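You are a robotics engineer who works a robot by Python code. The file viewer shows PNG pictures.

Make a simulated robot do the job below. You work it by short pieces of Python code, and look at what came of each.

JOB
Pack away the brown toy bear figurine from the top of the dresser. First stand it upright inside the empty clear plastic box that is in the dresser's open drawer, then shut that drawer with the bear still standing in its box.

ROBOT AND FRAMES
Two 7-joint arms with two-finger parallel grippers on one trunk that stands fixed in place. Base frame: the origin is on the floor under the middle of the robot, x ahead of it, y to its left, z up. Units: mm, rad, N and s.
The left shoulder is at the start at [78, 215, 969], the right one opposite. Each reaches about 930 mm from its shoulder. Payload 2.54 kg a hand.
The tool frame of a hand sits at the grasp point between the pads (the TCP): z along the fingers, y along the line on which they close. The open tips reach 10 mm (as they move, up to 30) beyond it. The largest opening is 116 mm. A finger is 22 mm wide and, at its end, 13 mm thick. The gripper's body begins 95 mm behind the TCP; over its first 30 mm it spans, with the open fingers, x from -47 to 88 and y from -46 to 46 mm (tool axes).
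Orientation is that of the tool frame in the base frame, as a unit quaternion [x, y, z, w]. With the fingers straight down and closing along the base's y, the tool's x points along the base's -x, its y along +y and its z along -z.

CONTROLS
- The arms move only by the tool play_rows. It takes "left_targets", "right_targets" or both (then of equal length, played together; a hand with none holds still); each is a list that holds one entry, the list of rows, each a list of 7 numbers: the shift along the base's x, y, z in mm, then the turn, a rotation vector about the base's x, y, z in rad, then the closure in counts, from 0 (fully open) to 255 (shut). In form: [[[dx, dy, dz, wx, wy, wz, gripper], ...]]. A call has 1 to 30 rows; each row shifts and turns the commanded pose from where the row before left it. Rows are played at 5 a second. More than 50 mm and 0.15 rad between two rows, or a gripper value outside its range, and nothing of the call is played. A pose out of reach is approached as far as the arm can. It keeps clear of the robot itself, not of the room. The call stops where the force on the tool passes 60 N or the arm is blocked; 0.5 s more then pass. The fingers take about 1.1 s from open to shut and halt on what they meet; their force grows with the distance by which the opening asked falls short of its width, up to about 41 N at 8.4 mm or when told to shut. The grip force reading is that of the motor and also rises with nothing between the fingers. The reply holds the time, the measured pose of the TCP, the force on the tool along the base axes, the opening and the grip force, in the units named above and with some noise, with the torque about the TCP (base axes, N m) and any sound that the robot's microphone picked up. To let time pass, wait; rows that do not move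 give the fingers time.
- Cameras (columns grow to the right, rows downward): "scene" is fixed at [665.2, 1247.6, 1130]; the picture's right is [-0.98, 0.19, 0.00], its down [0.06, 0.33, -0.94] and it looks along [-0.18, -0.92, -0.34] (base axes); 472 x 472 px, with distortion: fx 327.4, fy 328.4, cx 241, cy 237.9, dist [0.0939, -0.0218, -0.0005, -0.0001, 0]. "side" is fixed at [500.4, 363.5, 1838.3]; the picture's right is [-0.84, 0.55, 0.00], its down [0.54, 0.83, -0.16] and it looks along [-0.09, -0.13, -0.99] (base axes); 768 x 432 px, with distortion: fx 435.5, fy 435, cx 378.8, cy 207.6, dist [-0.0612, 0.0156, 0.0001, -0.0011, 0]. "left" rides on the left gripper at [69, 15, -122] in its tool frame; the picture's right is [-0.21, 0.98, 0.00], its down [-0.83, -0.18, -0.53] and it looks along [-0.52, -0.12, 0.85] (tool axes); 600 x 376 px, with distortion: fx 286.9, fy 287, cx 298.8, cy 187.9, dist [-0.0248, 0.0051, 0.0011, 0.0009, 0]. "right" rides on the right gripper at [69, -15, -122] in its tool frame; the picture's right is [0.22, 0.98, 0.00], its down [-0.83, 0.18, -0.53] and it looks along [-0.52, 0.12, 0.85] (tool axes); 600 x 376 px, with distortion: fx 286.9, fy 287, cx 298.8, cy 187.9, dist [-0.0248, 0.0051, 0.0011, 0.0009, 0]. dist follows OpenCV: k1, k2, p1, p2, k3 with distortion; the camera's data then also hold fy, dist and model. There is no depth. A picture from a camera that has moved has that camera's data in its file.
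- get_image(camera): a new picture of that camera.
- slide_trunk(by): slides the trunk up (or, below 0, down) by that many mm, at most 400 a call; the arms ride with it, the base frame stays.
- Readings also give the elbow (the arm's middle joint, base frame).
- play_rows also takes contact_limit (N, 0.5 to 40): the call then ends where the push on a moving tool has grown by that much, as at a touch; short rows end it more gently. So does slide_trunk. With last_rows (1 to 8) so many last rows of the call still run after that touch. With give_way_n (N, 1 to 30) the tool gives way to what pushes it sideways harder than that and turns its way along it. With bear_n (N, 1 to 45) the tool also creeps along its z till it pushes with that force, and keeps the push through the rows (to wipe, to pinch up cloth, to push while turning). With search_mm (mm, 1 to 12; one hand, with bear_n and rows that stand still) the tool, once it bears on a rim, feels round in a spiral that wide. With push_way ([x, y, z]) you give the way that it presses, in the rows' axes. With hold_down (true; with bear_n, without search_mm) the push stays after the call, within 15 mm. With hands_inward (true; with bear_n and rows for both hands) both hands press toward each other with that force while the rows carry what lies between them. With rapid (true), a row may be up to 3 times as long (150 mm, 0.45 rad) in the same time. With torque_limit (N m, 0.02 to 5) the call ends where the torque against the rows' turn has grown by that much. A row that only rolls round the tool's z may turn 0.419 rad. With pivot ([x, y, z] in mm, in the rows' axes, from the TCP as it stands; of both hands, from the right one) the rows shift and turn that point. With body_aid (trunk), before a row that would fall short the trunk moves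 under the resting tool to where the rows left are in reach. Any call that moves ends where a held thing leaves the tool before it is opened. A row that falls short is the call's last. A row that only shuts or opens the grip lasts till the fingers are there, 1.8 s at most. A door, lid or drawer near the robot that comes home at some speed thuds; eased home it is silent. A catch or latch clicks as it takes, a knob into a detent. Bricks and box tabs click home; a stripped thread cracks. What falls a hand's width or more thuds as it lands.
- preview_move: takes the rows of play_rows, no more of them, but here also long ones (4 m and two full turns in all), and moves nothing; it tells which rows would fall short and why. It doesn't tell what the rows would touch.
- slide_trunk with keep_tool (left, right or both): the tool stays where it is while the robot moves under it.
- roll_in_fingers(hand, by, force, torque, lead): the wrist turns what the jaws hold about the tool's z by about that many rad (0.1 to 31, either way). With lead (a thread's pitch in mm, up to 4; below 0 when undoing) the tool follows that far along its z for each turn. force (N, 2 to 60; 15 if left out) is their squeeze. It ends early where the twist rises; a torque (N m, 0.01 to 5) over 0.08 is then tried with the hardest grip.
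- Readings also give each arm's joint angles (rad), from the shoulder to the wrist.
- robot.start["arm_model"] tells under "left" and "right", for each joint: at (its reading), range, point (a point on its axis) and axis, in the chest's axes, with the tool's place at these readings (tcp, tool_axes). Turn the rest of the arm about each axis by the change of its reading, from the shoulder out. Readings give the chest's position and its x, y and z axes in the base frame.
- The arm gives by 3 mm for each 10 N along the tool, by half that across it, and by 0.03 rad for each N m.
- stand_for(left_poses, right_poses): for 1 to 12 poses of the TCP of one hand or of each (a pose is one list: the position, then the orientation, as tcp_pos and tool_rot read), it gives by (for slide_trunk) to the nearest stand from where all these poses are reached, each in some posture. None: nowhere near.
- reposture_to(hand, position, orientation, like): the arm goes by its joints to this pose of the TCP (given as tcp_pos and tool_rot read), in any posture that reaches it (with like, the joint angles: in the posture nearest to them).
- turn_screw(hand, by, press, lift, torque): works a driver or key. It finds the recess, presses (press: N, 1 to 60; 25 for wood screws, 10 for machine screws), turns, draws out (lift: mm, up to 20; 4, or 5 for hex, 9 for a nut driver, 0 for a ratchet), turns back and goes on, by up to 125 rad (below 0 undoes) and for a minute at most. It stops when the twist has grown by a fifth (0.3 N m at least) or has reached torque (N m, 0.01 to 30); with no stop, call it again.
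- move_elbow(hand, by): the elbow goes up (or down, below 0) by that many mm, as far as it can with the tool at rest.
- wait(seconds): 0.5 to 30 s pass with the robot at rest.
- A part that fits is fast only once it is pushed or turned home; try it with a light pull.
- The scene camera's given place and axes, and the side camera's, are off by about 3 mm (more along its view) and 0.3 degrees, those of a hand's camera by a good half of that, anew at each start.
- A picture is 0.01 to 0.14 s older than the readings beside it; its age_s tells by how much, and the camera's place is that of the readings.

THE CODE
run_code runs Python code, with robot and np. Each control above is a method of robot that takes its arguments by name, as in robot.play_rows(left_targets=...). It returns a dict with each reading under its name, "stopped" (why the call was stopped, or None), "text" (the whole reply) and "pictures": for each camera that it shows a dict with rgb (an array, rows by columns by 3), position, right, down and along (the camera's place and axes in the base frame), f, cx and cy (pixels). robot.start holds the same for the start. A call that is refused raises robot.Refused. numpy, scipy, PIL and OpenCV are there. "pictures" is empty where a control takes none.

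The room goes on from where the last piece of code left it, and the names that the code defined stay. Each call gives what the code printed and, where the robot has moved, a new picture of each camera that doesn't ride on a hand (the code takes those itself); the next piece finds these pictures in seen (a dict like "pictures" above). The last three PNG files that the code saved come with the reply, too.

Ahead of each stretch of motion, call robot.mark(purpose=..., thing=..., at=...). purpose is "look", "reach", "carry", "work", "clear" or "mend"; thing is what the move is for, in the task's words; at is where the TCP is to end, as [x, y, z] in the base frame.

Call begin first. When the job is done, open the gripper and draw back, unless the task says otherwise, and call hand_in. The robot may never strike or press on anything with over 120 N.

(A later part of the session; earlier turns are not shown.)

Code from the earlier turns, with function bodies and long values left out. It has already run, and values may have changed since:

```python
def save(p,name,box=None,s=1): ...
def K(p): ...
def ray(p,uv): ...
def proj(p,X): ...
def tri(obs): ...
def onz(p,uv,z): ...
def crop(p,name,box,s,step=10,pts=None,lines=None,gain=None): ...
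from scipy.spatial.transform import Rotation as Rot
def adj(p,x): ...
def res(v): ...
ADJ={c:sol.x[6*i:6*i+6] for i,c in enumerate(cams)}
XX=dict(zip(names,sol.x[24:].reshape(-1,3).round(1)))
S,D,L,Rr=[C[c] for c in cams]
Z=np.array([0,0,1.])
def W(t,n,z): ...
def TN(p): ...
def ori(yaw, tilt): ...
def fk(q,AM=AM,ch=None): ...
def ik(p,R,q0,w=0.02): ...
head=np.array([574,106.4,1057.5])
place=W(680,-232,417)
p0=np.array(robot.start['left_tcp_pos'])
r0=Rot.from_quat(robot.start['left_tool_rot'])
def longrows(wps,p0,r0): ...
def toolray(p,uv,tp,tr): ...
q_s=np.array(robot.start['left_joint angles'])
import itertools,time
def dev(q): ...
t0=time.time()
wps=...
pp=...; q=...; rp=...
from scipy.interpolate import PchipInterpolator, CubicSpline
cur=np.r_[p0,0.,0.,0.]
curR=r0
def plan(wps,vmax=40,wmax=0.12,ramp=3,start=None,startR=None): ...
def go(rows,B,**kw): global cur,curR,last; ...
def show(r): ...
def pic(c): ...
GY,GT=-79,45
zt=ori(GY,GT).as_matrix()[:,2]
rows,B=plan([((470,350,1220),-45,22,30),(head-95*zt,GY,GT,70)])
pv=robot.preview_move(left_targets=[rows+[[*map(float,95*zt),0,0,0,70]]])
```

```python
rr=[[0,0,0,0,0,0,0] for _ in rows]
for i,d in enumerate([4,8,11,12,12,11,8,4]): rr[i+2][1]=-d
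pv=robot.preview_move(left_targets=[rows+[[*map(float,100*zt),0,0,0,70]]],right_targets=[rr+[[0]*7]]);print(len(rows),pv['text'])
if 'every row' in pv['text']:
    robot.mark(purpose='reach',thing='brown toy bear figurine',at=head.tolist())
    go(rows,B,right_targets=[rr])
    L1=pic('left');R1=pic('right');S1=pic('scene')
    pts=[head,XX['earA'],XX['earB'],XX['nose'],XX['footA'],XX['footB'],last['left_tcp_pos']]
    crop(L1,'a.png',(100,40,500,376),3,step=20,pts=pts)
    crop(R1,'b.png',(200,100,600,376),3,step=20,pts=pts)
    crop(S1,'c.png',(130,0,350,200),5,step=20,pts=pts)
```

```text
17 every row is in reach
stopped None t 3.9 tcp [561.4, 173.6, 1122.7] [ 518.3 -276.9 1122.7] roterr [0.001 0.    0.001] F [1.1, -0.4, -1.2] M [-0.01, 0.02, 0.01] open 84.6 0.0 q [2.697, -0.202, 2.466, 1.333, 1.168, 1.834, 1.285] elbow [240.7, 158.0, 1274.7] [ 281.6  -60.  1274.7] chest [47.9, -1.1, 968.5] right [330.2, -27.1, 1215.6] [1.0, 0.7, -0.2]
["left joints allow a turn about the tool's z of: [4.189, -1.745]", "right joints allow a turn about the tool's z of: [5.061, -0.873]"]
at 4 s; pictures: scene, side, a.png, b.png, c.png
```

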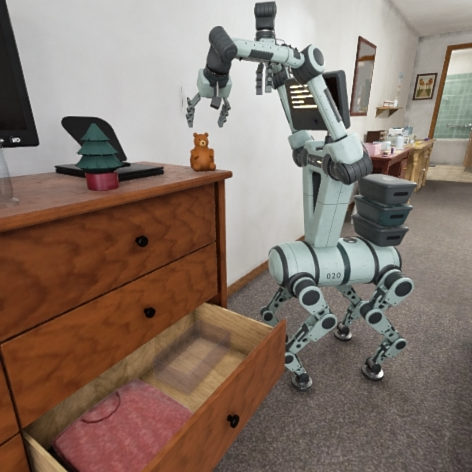

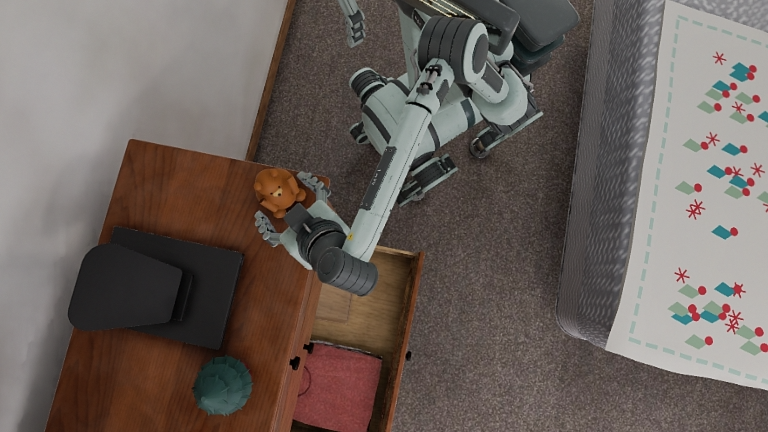

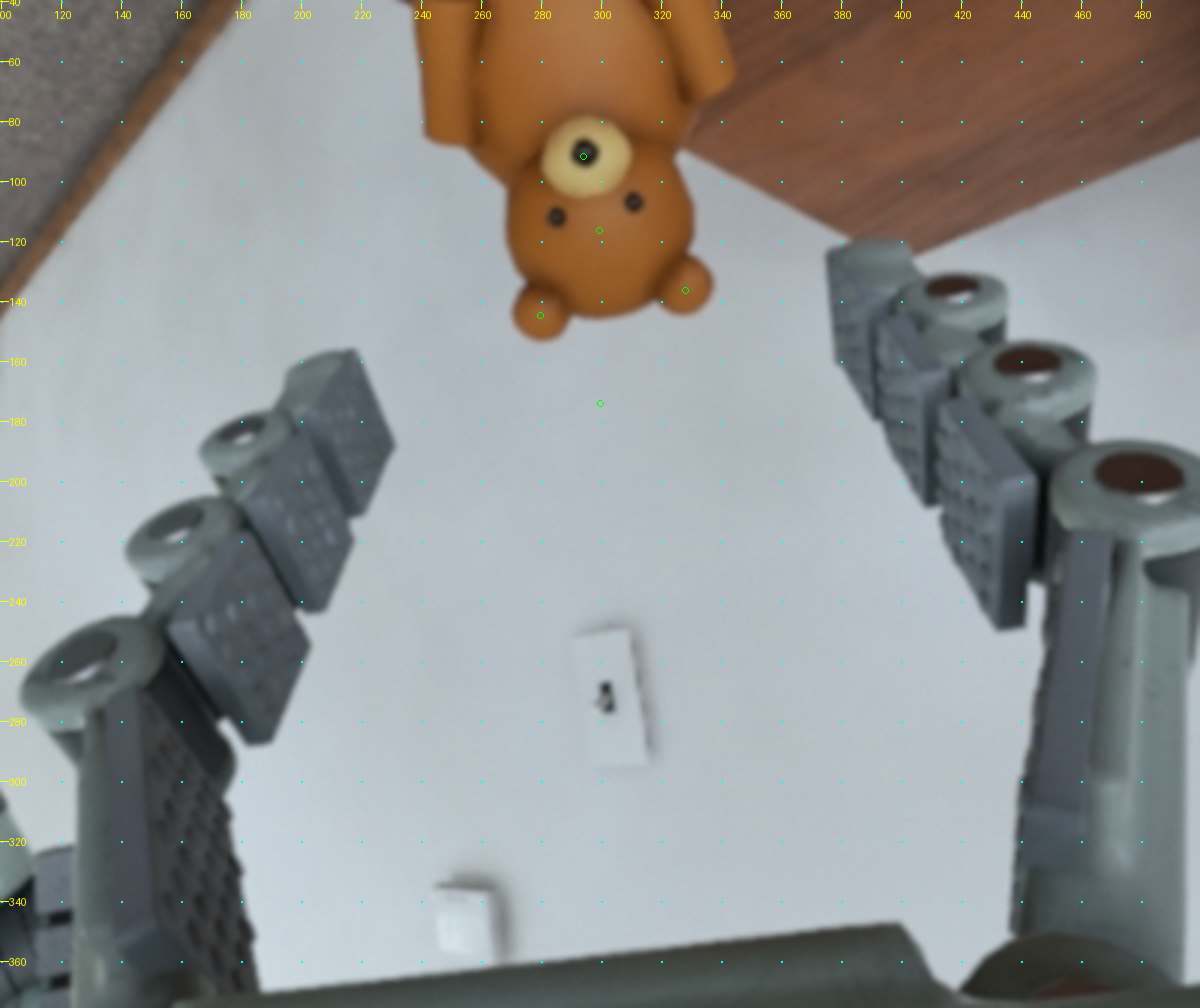

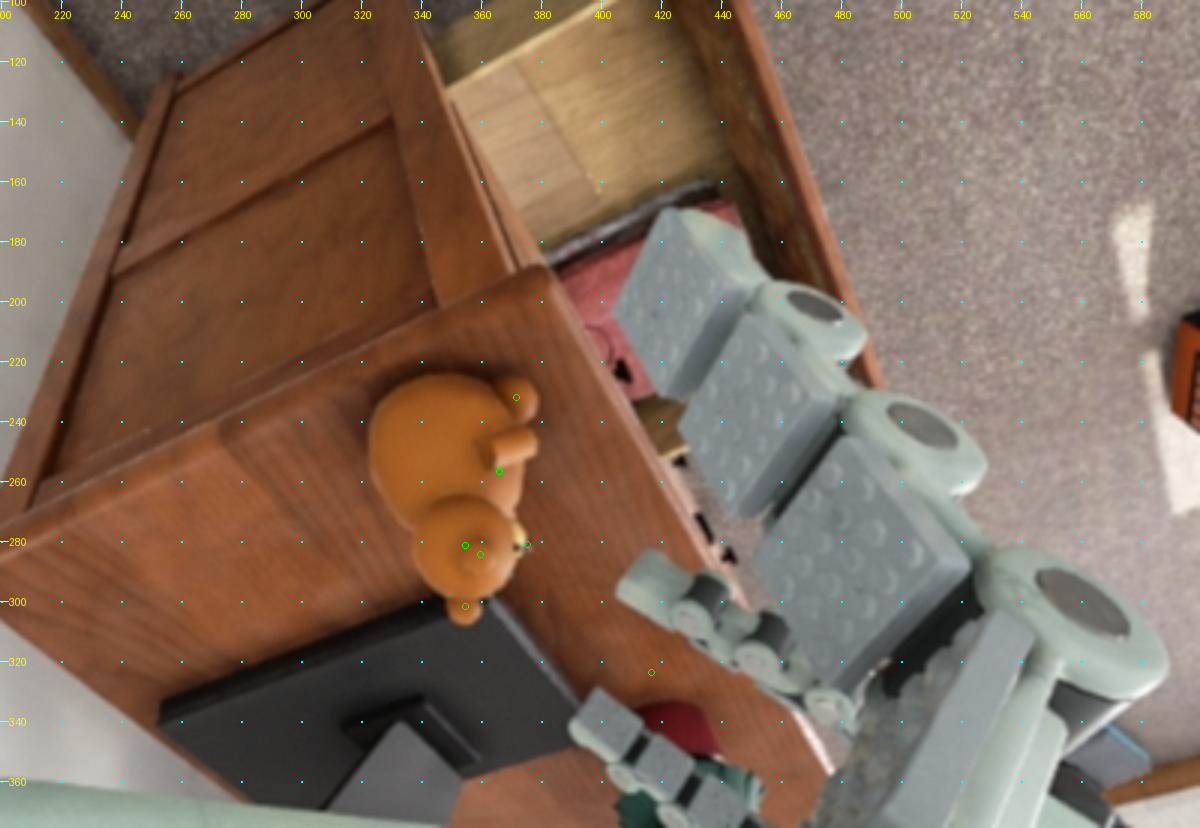

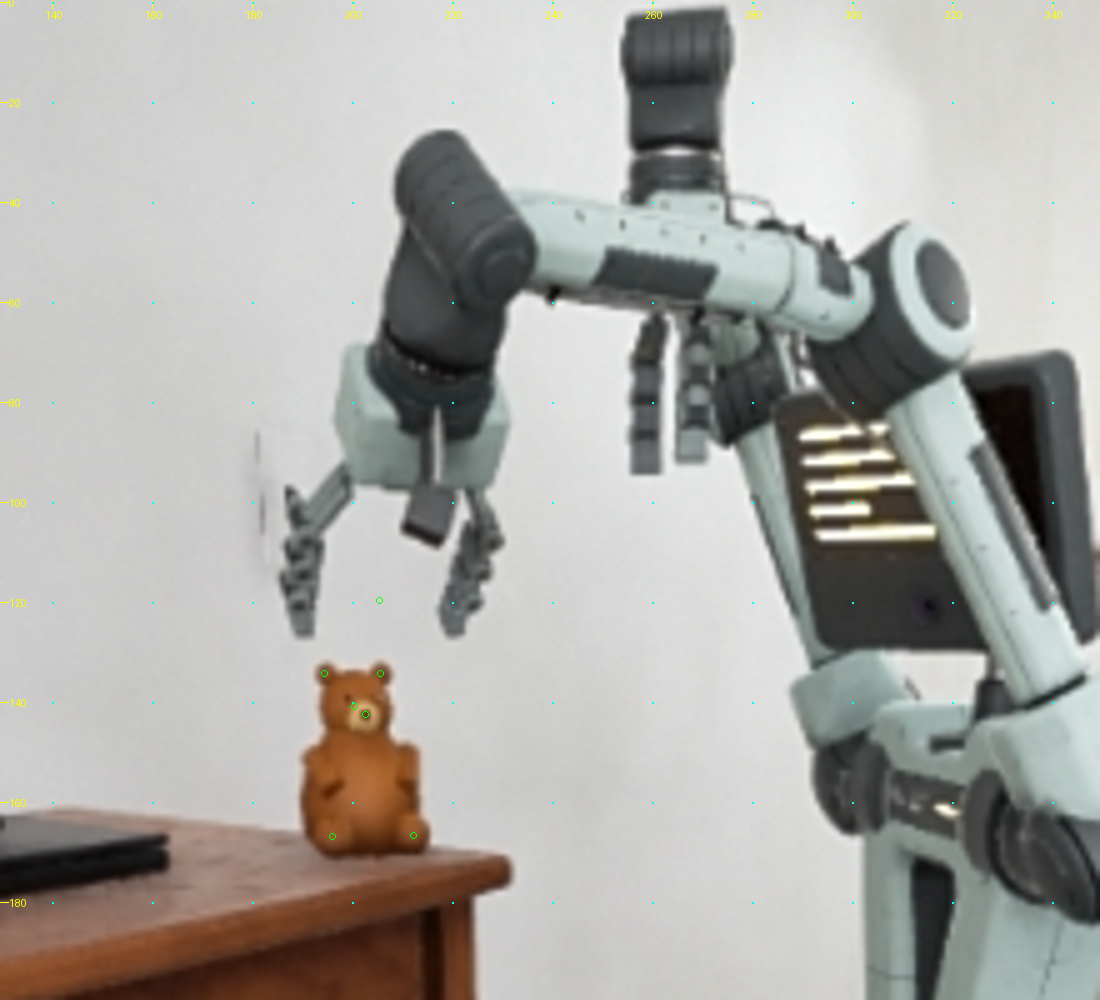

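```python
tp=np.array(last['left_tcp_pos']);tr=Rot.from_quat(last['left_tool_rot'])
for y,pts_ in [(-42.3,[(218.5,155.5),(231.5,187.5),(221,211.5),(206,176)]),(42.3,[(374.5,124),(377.5,160),(391,179),(390,139)])]:
    for uv in pts_:
        o,d=toolray(L1,uv,tp,tr);print(y,(o+d*(y-o[1])/d[1]).round(1))
h,e=tri([(L1,(299.3,113.5)),(Rr,(306.8,274.5)),(R1,(354.2,281.6)),(S,(200.6,140.6))]);print(h,e)
def rad(p,a,b,X): 
    o,d1=ray(p,a);_,d2=ray(p,b);return np.linalg.norm(X-o)*np.sin(np.arccos(d1@d2)/2)
print('head r',rad(L1,(268,113.5),(330.7,113.5),h),'ear r',rad(L1,(270.3,143),(289.5,143),XX['earA']))
print('body r',rad(Rr,(279.5,244),(332.3,244),np.array([572.5,106.5,997])),'foot r',rad(Rr,(322,225),(337,225),XX['footA']))
crop(L1,'a.png',(200,0,400,170),5,step=10)
```

```text
-42.3 [ 11.1 -42.3  17.1]
-42.3 [ -9.8 -42.3  17.2]
-42.3 [ -8.5 -42.3  -7.4]
-42.3 [ 12.  -42.3  -6.4]
42.3 [ 8.5 42.3 22.7]
42.3 [-13.1  42.3  22.7]
42.3 [-8.4 42.3 -6.2]
42.3 [13.2 42.3 -8.3]
[ 574.2  106.6 1057.1] [1.7, 0.2, 1.1, 1.4]
head r 24.10647325920289 ear r 7.288315869927
body r 41.96415147930319 foot r 11.990002793009308
at 4 s; pictures: a.png
```

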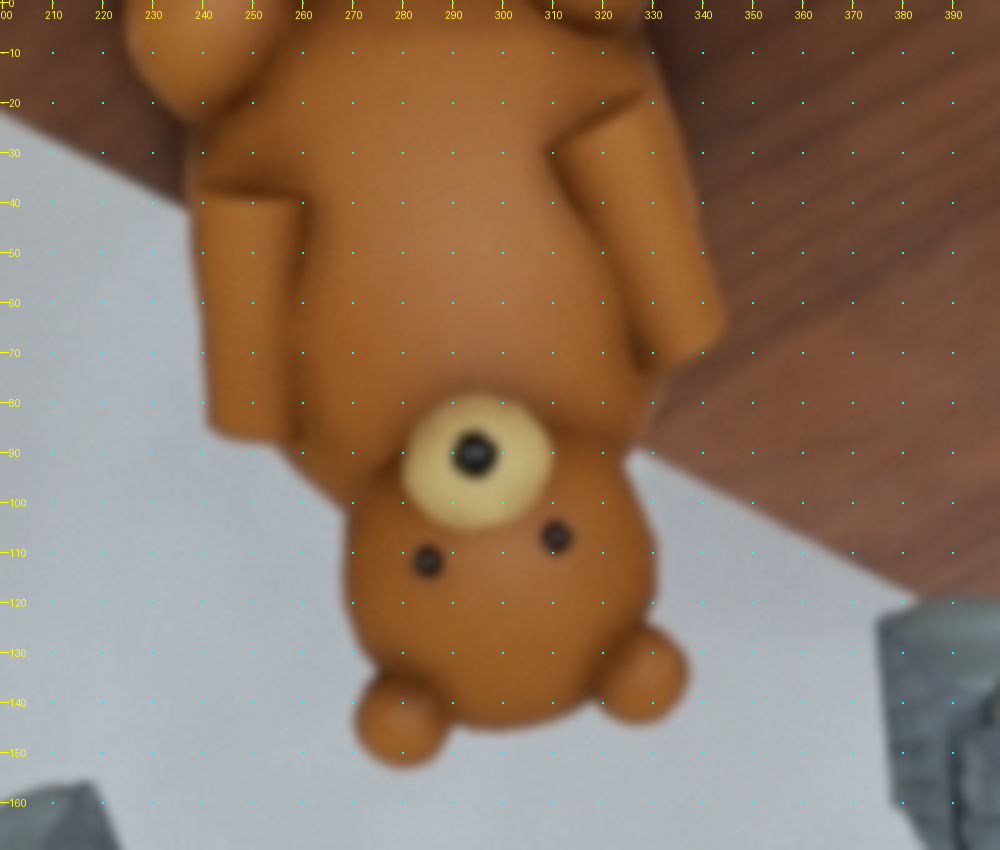

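```python
head=h;g=head-16*zt
rows,B=plan([(g,GY,GT,90)],vmax=24,ramp=2)
robot.mark(purpose='reach',thing='brown toy bear figurine',at=g.tolist())
go(rows,B)
tp=np.array(last['left_tcp_pos']);tr=Rot.from_quat(last['left_tool_rot'])
ht=tr.inv().apply(head-tp);print('head in tool',ht)
if last['stopped'] is None and abs(ht[0]+2)<3.5 and abs(ht[1])<3 and abs(ht[2]-16)<4:
    B[-1][5]=166
    go([[0,0,0,0,0,0,166]],B)
L2=pic('left');R2=pic('right');S2=pic('scene')
pts=[head,XX['earA'],XX['earB'],XX['nose'],XX['footA'],XX['footB']]
crop(L2,'a.png',(100,0,500,336),3,step=20,pts=pts)
crop(R2,'b.png',(290,190,450,350),6,step=20,pts=pts)
crop(S2,'c.png',(160,90,250,190),10,step=20,pts=pts)
```

```text
stopped None t 5.8 tcp [571.5, 118.1, 1068.1] [ 485.9 -323.2 1068.1] roterr [-0.    -0.001  0.003] F [0.0, 0.7, -1.0] M [0.0, 0.0, -0.01] open 73.9 0.2 q [2.683, -0.314, 2.55, 1.482, 1.244, 1.707, 1.234] elbow [244.1, 116.0, 1262.2] [ 254.2  -91.9 1262.2] chest [47.1, -0.0, 968.3] right [330.1, -27.3, 1215.6] [-0.8, -0.6, 0.2]
["left joints allow a turn about the tool's z of: [4.189, -1.745]"]
head in tool [-0.5661  0.4171 16.1259]
stopped None t 7.1 tcp [570.7, 117.0, 1068.5] [ 484.6 -323.4 1068.5] roterr [-0.    -0.001  0.003] F [1.1, 0.1, 2.0] M [-0.08, -0.16, 0.01] open 49.3 40.1 q [2.684, -0.316, 2.548, 1.484, 1.244, 1.705, 1.234] elbow [239.9, 116.3, 1263.1] [ 251.4  -88.7 1263.1] chest [47.0, -0.1, 968.3] right [330.0, -27.4, 1215.7] [0.1, -0.4, 0.0]
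["left joints allow a turn about the tool's z of: [4.189, -1.745]"]
at 7 s; pictures: scene, side, a.png, b.png, c.png
```

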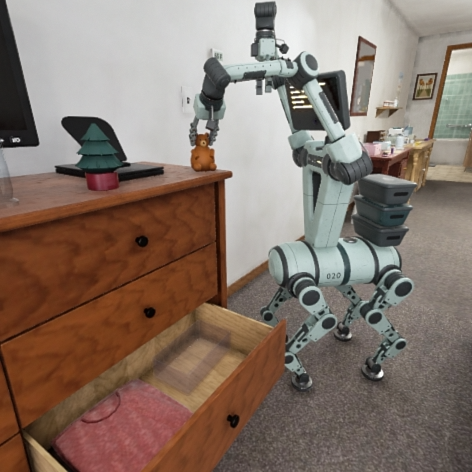

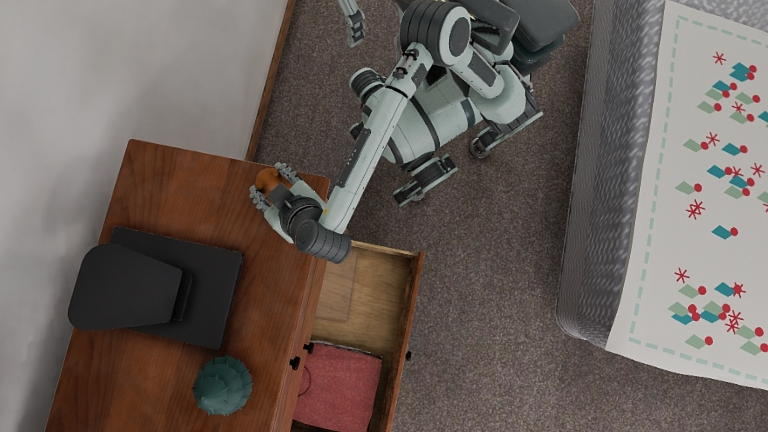

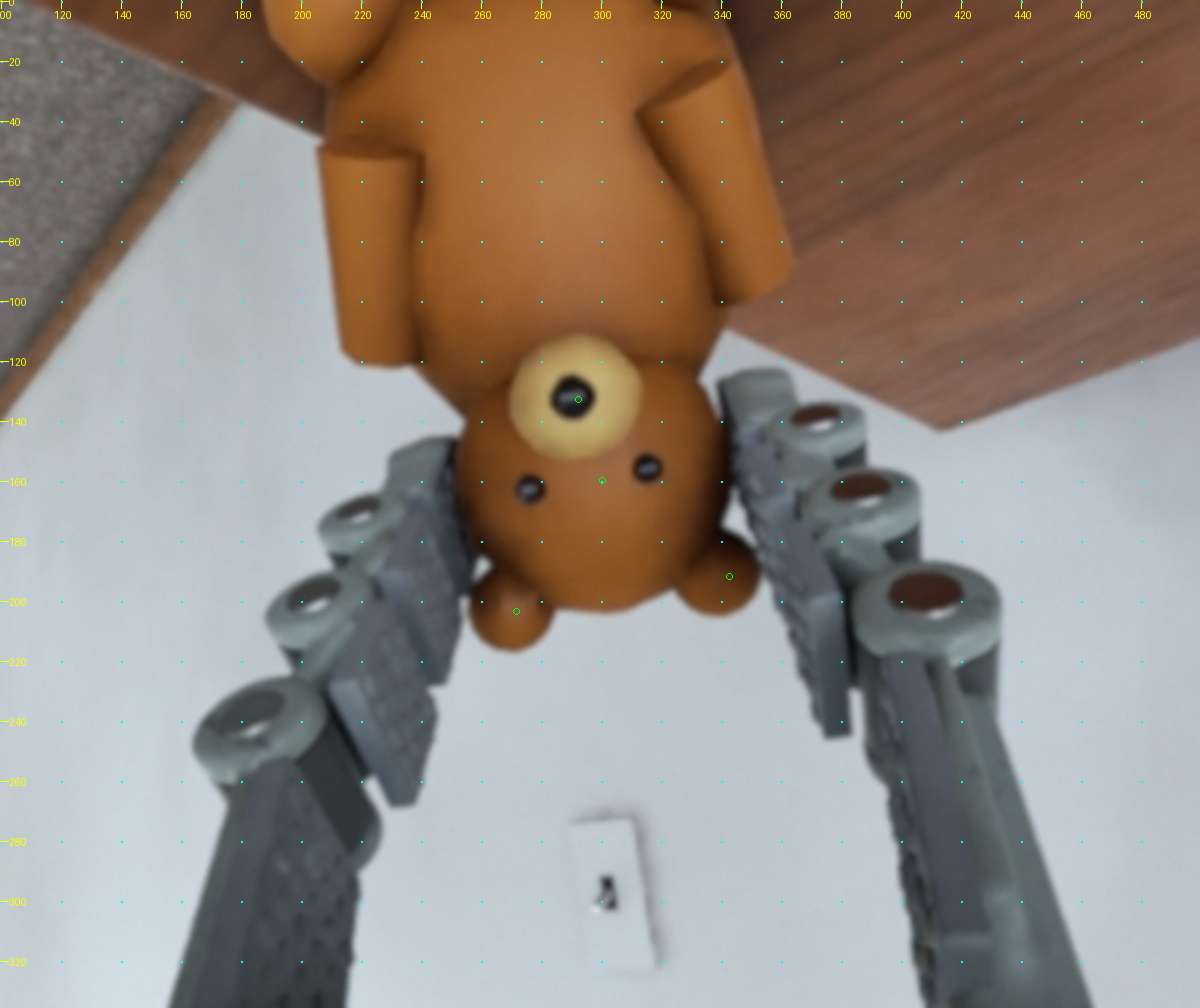

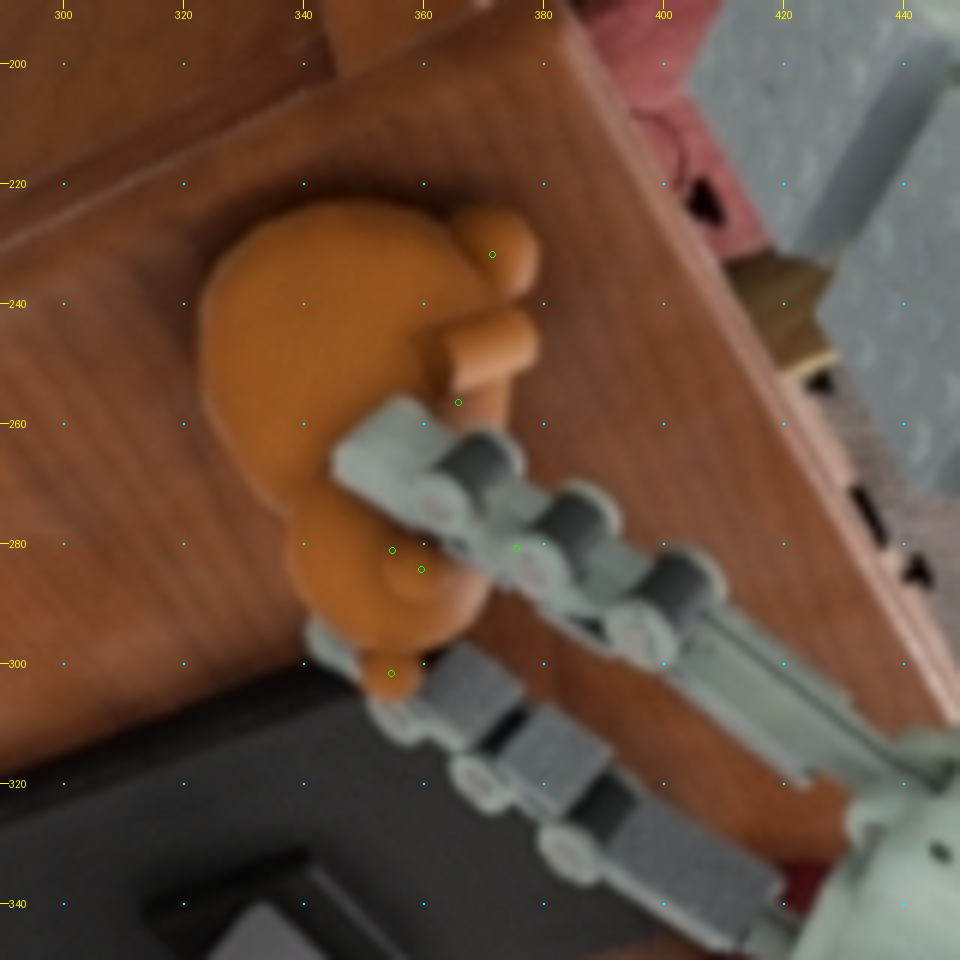

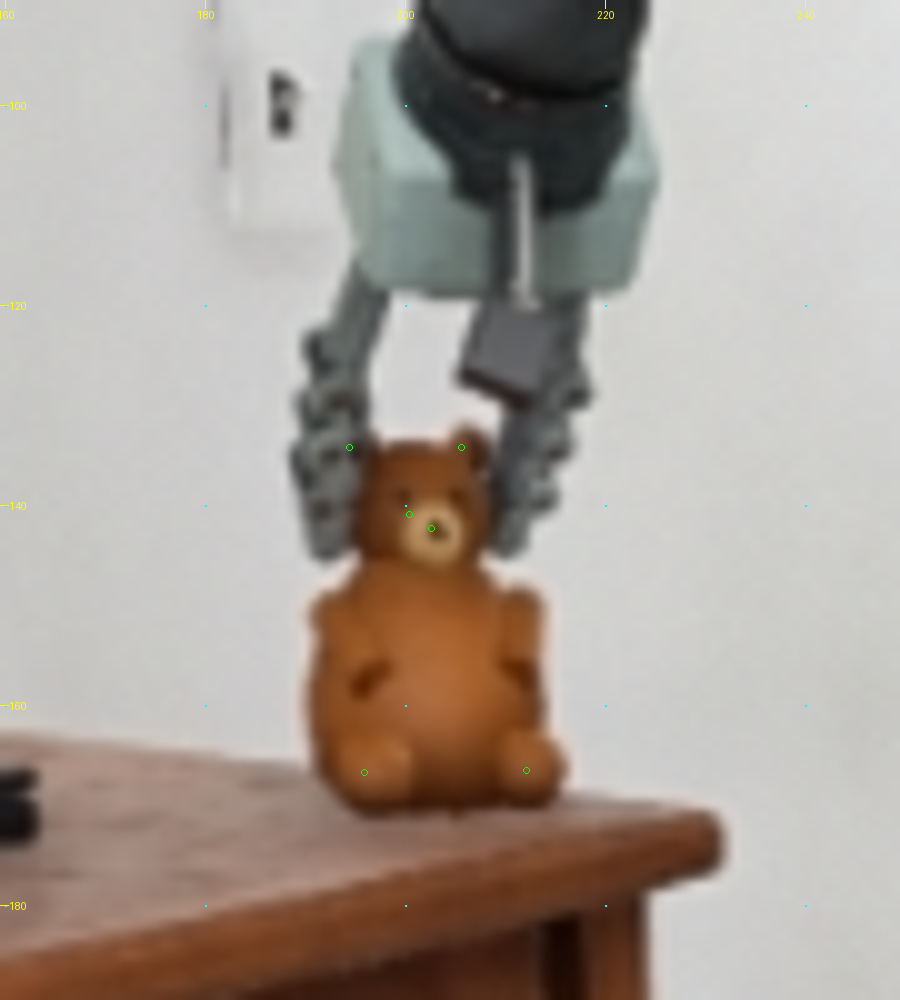

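```python
def tcp_of(hd,yaw,tilt=45): return hd-16*ori(yaw,tilt).as_matrix()[:,2]
def wp(hd,yaw,g=166,tilt=45): return (tcp_of(hd,yaw,tilt),yaw,tilt,g)
PY=-41
rows,B=plan([wp(head+[0,10,28],GY),wp(W(585,-215,1088),GY),wp(W(635,-168,1030),GY),wp(W(660,-165,850),-72),wp(W(680,-180,640),-48),wp(W(685,-198,545),PY)],vmax=36,ramp=4)
rows2,B2=plan([wp(W(688,-232,495),PY),wp(W(688,-245,415),PY)],start=B[-1],startR=ori(PY,45),vmax=60,ramp=0)
print(len(rows),[TN(b[:3]).round().tolist() for b in B])
pv=robot.preview_move(left_targets=[rows]);print(pv['text'])
if 'every row' in pv['text']:
    robot.mark(purpose='carry',thing='brown toy bear figurine',at=B2[-1][:3].tolist())
    go(rows,B)
    L3=pic('left');R3=pic('right');S3=pic('scene');D3=pic('side')
    boxc=np.array([(615,148),(505,246),(665,427),(774,331),(615,148)],float)
    BL=[np.c_[boxc,np.full(5,z)] for z in (321,402)]+[[W(505,-263,519),W(1150,-263,519)]]
    crop(L3,'a.png',(0,0,600,376),2,step=20)
    crop(D3,'b.png',(280,200,440,360),6,step=20,lines=BL)
    crop(S3,'c.png',(130,230,300,410),6,step=20,lines=BL)
```

```text
26 [[487.0, -323.0, 1075.0], [490.0, -320.0, 1089.0], [501.0, -309.0, 1097.0], [519.0, -288.0, 1098.0], [541.0, -261.0, 1099.0], [564.0, -235.0, 1099.0], [588.0, -210.0, 1099.0], [611.0, -187.0, 1090.0], [630.0, -169.0, 1067.0], [642.0, -158.0, 1037.0], [649.0, -154.0, 1003.0], [654.0, -153.0, 969.0], [658.0, -153.0, 934.0], [662.0, -153.0, 900.0], [665.0, -155.0, 866.0], [667.0, -157.0, 831.0], [670.0, -158.0, 796.0], [672.0, -160.0, 762.0], [674.0, -163.0, 727.0], [677.0, -165.0, 693.0], [680.0, -168.0, 658.0], [682.0, -172.0, 624.0], [683.0, -178.0, 597.0], [684.0, -182.0, 577.0], [684.0, -185.0, 563.0], [684.0, -187.0, 556.0]]
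every row is in reach
stopped None t 12.7 tcp [615.0, 354.3, 555.5] [ 684.4 -187.9  555.5] roterr [-0.003 -0.002  0.   ] F [-0.6, 0.1, -3.5] M [0.01, 0.0, 0.0] open 49.3 40.6 q [1.517, -0.066, 2.253, 1.466, 2.21, 1.414, 0.728] elbow [423.6, 204.3, 934.2] [ 443.2 -157.4  934.2] chest [48.5, 0.2, 967.6] right [330.5, -27.1, 1215.5] [-0.5, -0.3, 0.1]
["left joints allow a turn about the tool's z of: [4.189, -2.269]"]
at 13 s; pictures: scene, side, a.png, b.png, c.png
```

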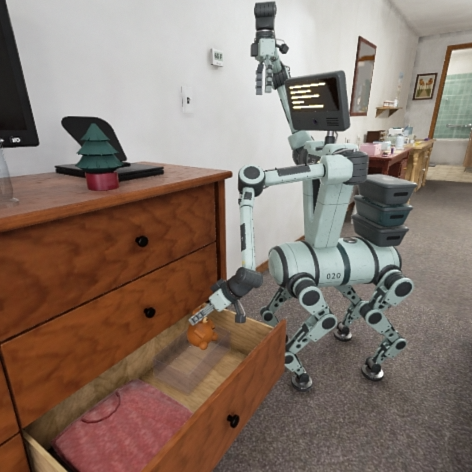

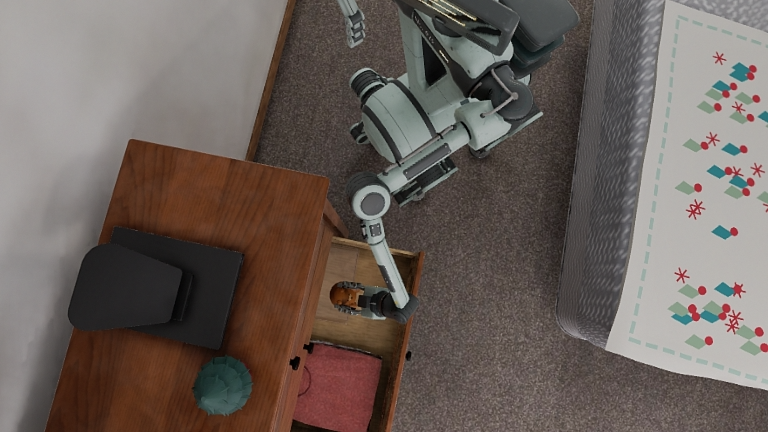

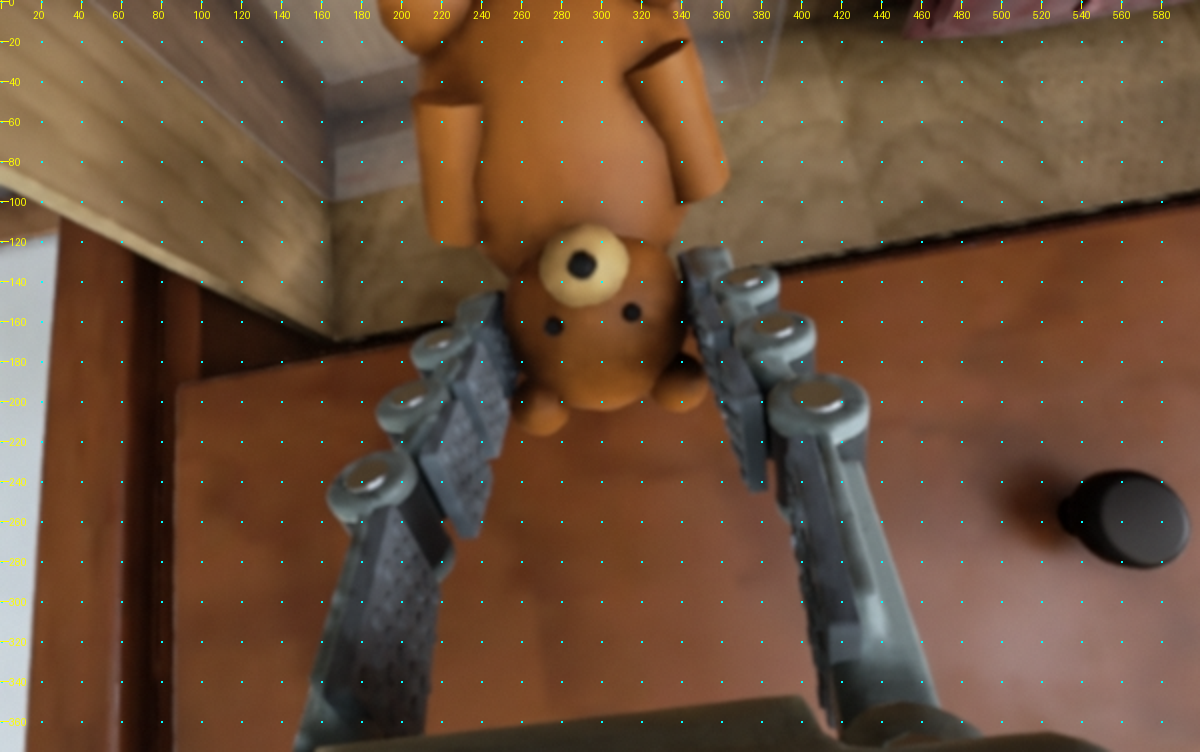

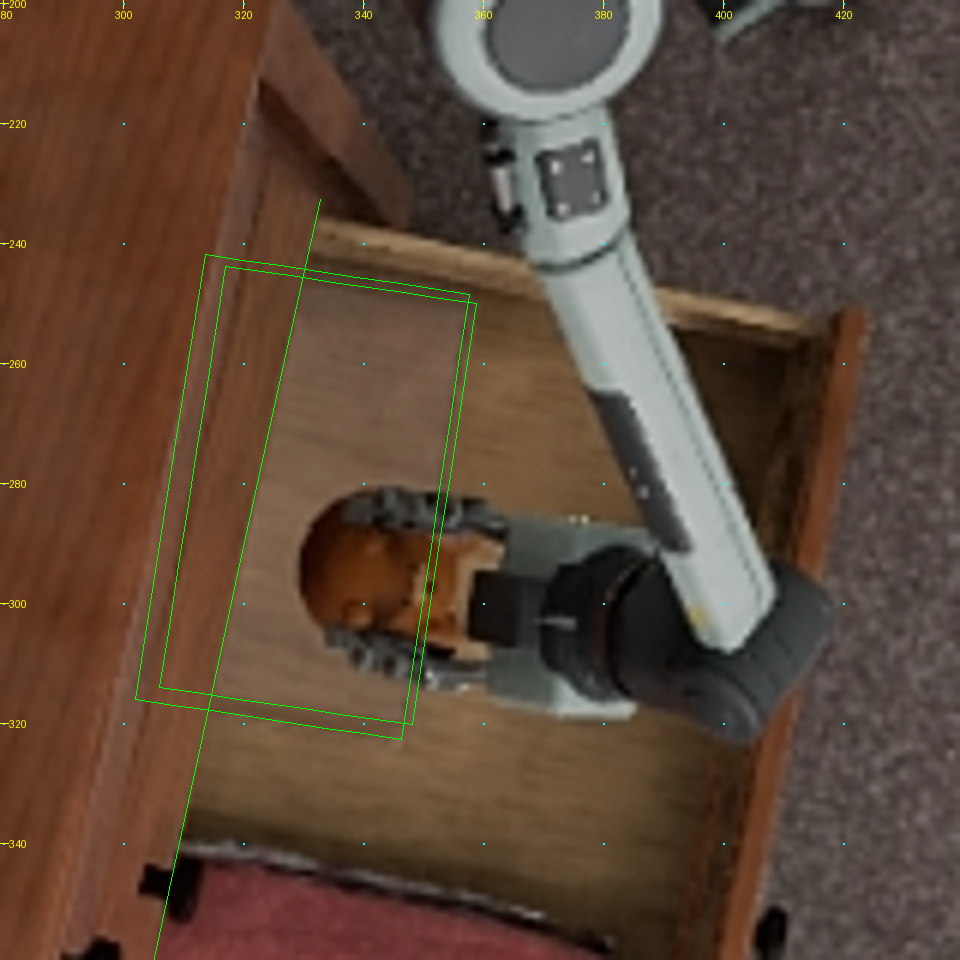

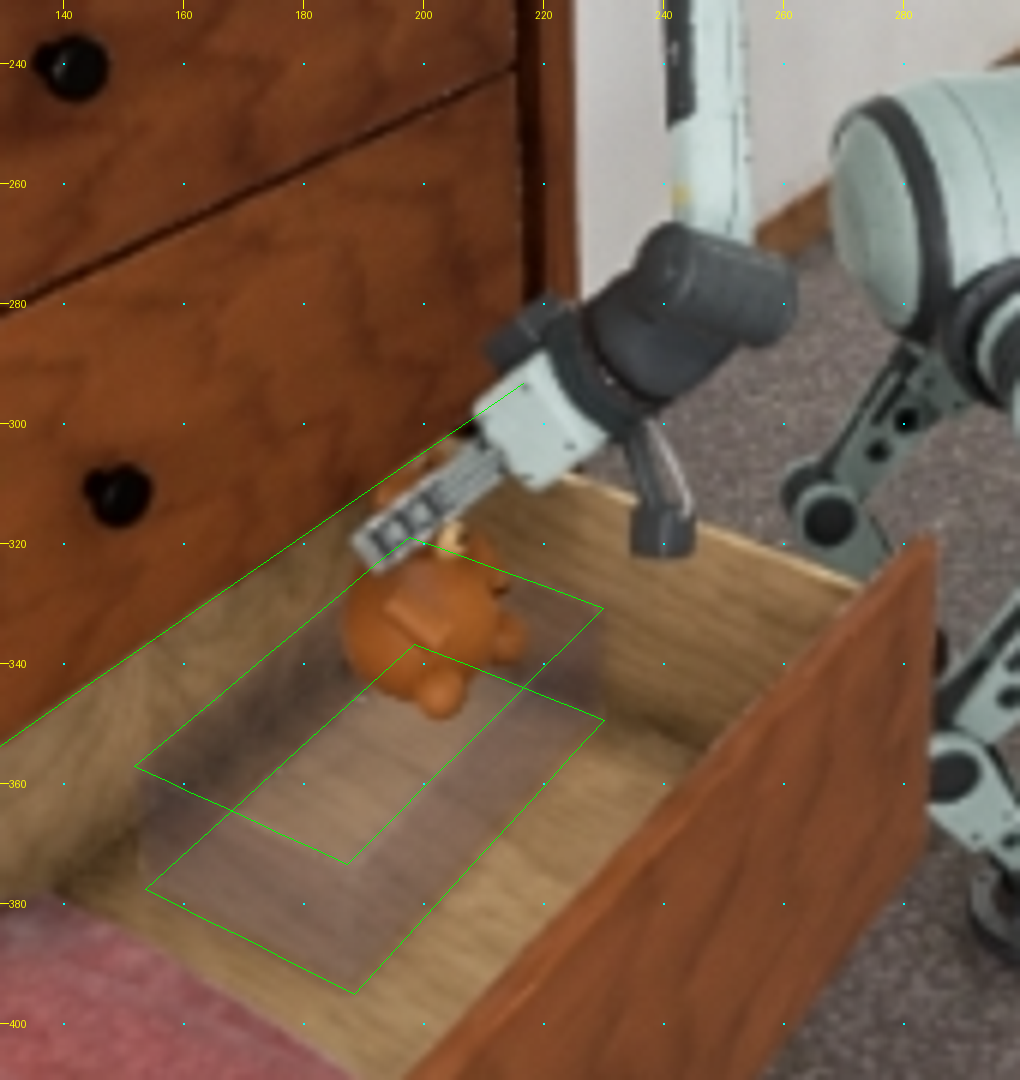

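```python
print('box bn top',[ (TN(x),e) for x,e in [tri([(L3,(166,99.5)),(S,(196.5,319))])]])
print('box bf top',[ (TN(x),e) for x,e in [tri([(L3,(376,52)),(S,(151.5,358.5))])]])
print('face corner',[ (TN(x),e) for x,e in [tri([(L3,(88,191)),(S,(217,294)),(D,(332.8,232.8)),(L,(225,144.5))])]])
print('knob1',[ (TN(x),e) for x,e in [tri([(L3,(567,259)),(S,(150,312)),(D,(310.5,347))])]])
sh=np.array([78.5,215.2,967.6])
for hd in [W(685,-198,545),W(687,-215,520),W(688,-232,495),W(688,-242,460),W(688,-245,415)]:
    w=tcp_of(hd,PY)-235*ori(PY,45).as_matrix()[:,2]
    d=np.linalg.norm(w-sh);u=(w-sh)/d;a=(350.5**2-340.6**2+d*d)/(2*d);r=np.sqrt(350.5**2-a*a)
    e1=Z-u*u[2];e1/=np.linalg.norm(e1);e2=np.cross(u,e1)
    if hd[2]==545:
        v=np.array(last['left_elbow'])-sh;print('swivel now',np.degrees(np.arctan2(v@e2,v@e1)))
    print(hd[2],round(r),[TN(sh+a*u+r*(np.cos(s)*e1+np.sin(s)*e2)).round().tolist() for s in np.radians([20,40,60,80,100])])
crop(L3,'a.png',(0,0,600,376),2,step=20,lines=BL)
crop(R3,'b.png',(250,0,600,300),3,step=20)
crop(S3,'c.png',(190,130,330,290),6,step=20)
```

```text
box bn top [(array([ 536.7, -340.6,  396.1]), [2.1, 2.1])]
box bf top [(array([ 779.4, -320.9,  396.8]), [1.2, 1.2])]
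face corner [(array([ 504.8, -264.8,  516.4]), [1.8, 2.3, 1.3, 2.6])]
knob1 [(array([ 831.3, -242.4,  620.5]), [3.3, 2.2, 1.7])]
swivel now 61.57994583119411
545.0 216 [[518.0, -58.0, 1023.0], [486.0, -117.0, 990.0], [449.0, -158.0, 938.0], [411.0, -175.0, 876.0], [378.0, -167.0, 809.0]]
520.0 205 [[518.0, -66.0, 998.0], [484.0, -120.0, 967.0], [446.0, -157.0, 919.0], [408.0, -172.0, 861.0], [375.0, -162.0, 798.0]]
495.0 193 [[516.0, -72.0, 972.0], [482.0, -122.0, 944.0], [443.0, -155.0, 900.0], [406.0, -167.0, 846.0], [373.0, -157.0, 788.0]]
460.0 176 [[514.0, -73.0, 937.0], [481.0, -117.0, 911.0], [444.0, -146.0, 872.0], [407.0, -155.0, 825.0], [375.0, -144.0, 774.0]]
415.0 151 [[510.0, -64.0, 890.0], [480.0, -102.0, 869.0], [446.0, -126.0, 837.0], [412.0, -133.0, 798.0], [383.0, -122.0, 756.0]]
at 13 s; pictures: a.png, b.png, c.png
```

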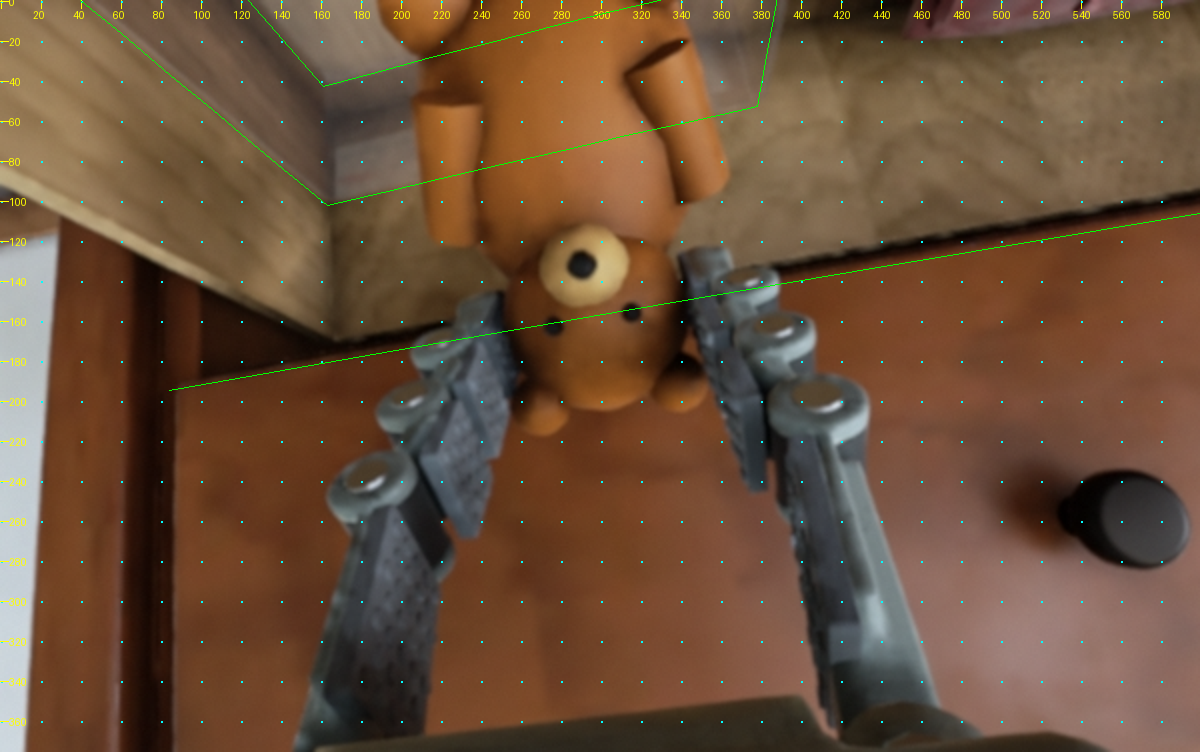

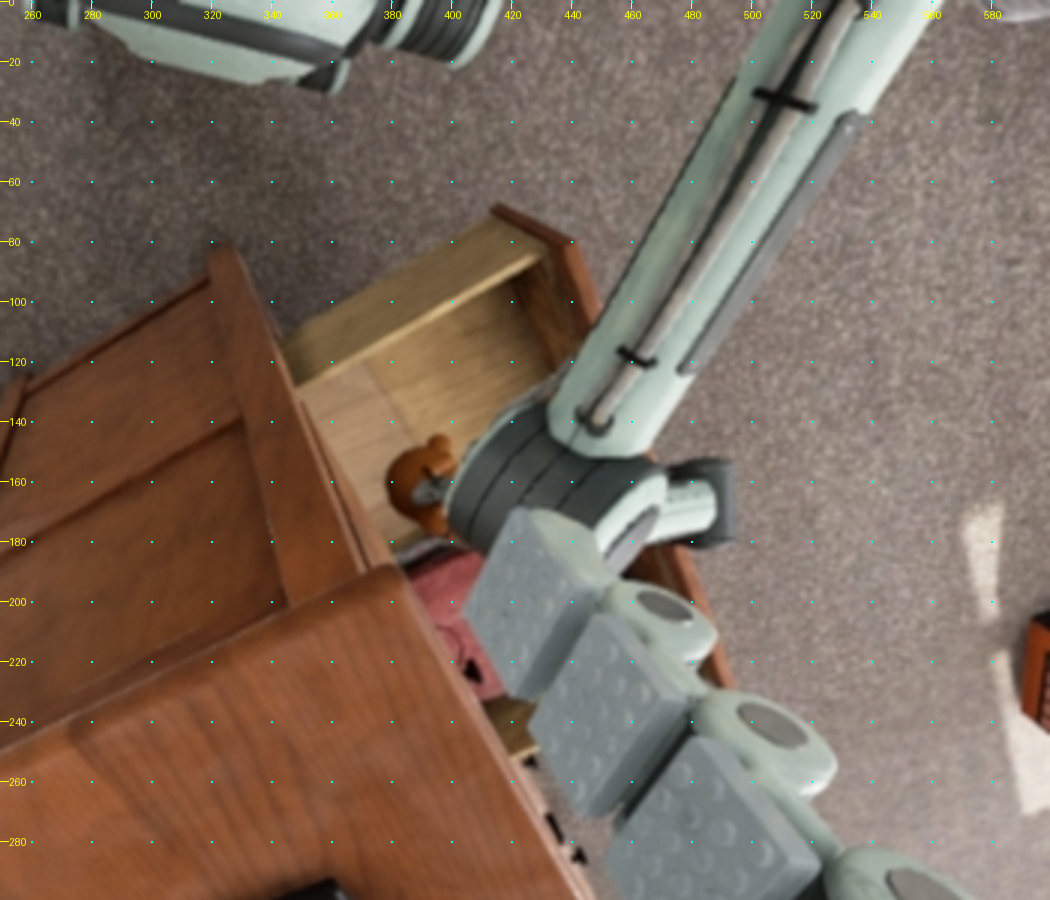

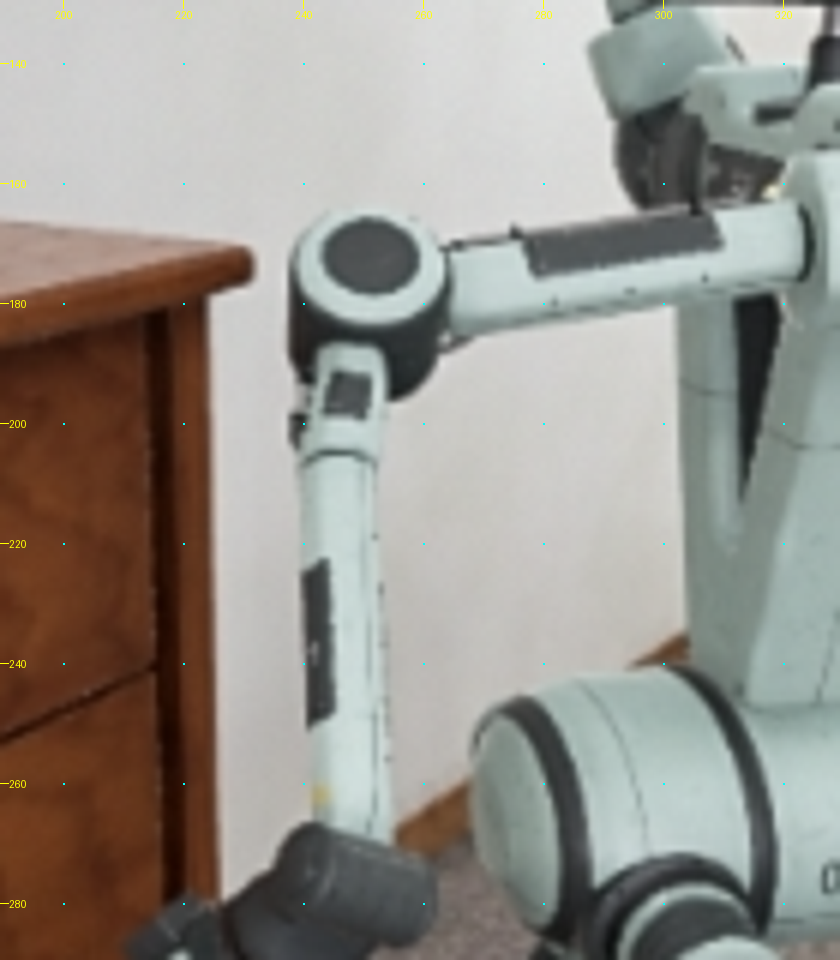

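```python
rows,B=plan([wp(W(686,-213,530),PY),wp(W(686,-225,512),PY),wp(W(686,-235,492),PY),wp(W(686,-244,467),PY),wp(W(686,-247,426),PY)],vmax=13,ramp=2)
print(len(rows),[TN(b[:3]+16*ori(PY,45).as_matrix()[:,2]).round().tolist() for b in B])
pv=robot.preview_move(left_targets=[rows+[[0,0,-25,0,0,0,166]]]);print(pv['text'])
if 'every row' in pv['text']:
    robot.mark(purpose='carry',thing='brown toy bear figurine',at=tcp_of(W(686,-247,414),PY).tolist())
    go(rows,B)
    if last['stopped'] is None and last['left_wrist_force'][2]<0:
        last=robot.play_rows(left_targets=[[[0,0,-1.6,0,0,0,166]]*15],contact_limit=3.0);show(last)
    L4=pic('left');R4=pic('right');S4=pic('scene');D4=pic('side')
    crop(L4,'a.png',(0,0,600,376),2,step=20,lines=BL)
    crop(D4,'b.png',(280,200,440,360),6,step=20)
    crop(S4,'c.png',(130,280,300,410),6,step=20)
```

```text
13 [[685.0, -201.0, 542.0], [686.0, -207.0, 537.0], [686.0, -215.0, 528.0], [686.0, -222.0, 518.0], [686.0, -228.0, 507.0], [686.0, -233.0, 496.0], [686.0, -238.0, 485.0], [686.0, -242.0, 474.0], [686.0, -245.0, 462.0], [686.0, -246.0, 450.0], [686.0, -247.0, 438.0], [686.0, -247.0, 430.0], [686.0, -247.0, 426.0]]
every row is in reach
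stopped None t 15.6 tcp [649.9, 319.8, 437.4] [ 684.4 -237.   437.4] roterr [-0.003 -0.002  0.   ] F [-0.5, 0.2, -3.1] M [-0.01, -0.01, -0.02] open 49.3 39.6 q [1.239, -0.033, 2.279, 1.063, 2.358, 1.211, 0.819] elbow [406.9, 218.1, 845.0] [ 441.2 -135.8  845. ] chest [48.6, 0.3, 968.0] right [330.6, -27.1, 1215.5] [0.6, -0.4, -0.6]
["left joints allow a turn about the tool's z of: [4.014, -2.269]"]
stopped stopped in row 11 (left hand): the force on the tool changed by as much as was asked; the commanded pose now lies on the row's line, as far along as the tool got t 18.3 tcp [649.9, 321.0, 423.4] [ 685.3 -236.2  423.4] roterr [-0.004 -0.003 -0.003] F [-0.1, 0.0, -2.3] M [0.05, 0.0, 0.01] open 49.3 40.7 q [1.206, -0.017, 2.286, 1.007, 2.365, 1.187, 0.822] elbow [400.8, 222.2, 828.6] [ 439.9 -128.6  828.6] chest [48.5, 0.2, 967.9] right [330.5, -27.2, 1215.5] [0.8, 0.6, 0.1]
["left joints allow a turn about the tool's z of: [4.014, -2.269]", "stopped in row 11 (left hand): the force on the tool changed by as much as was asked; the commanded pose now lies on the row's line, as far along as the tool got"]
at 18 s; pictures: scene, side, a.png, b.png, c.png
```

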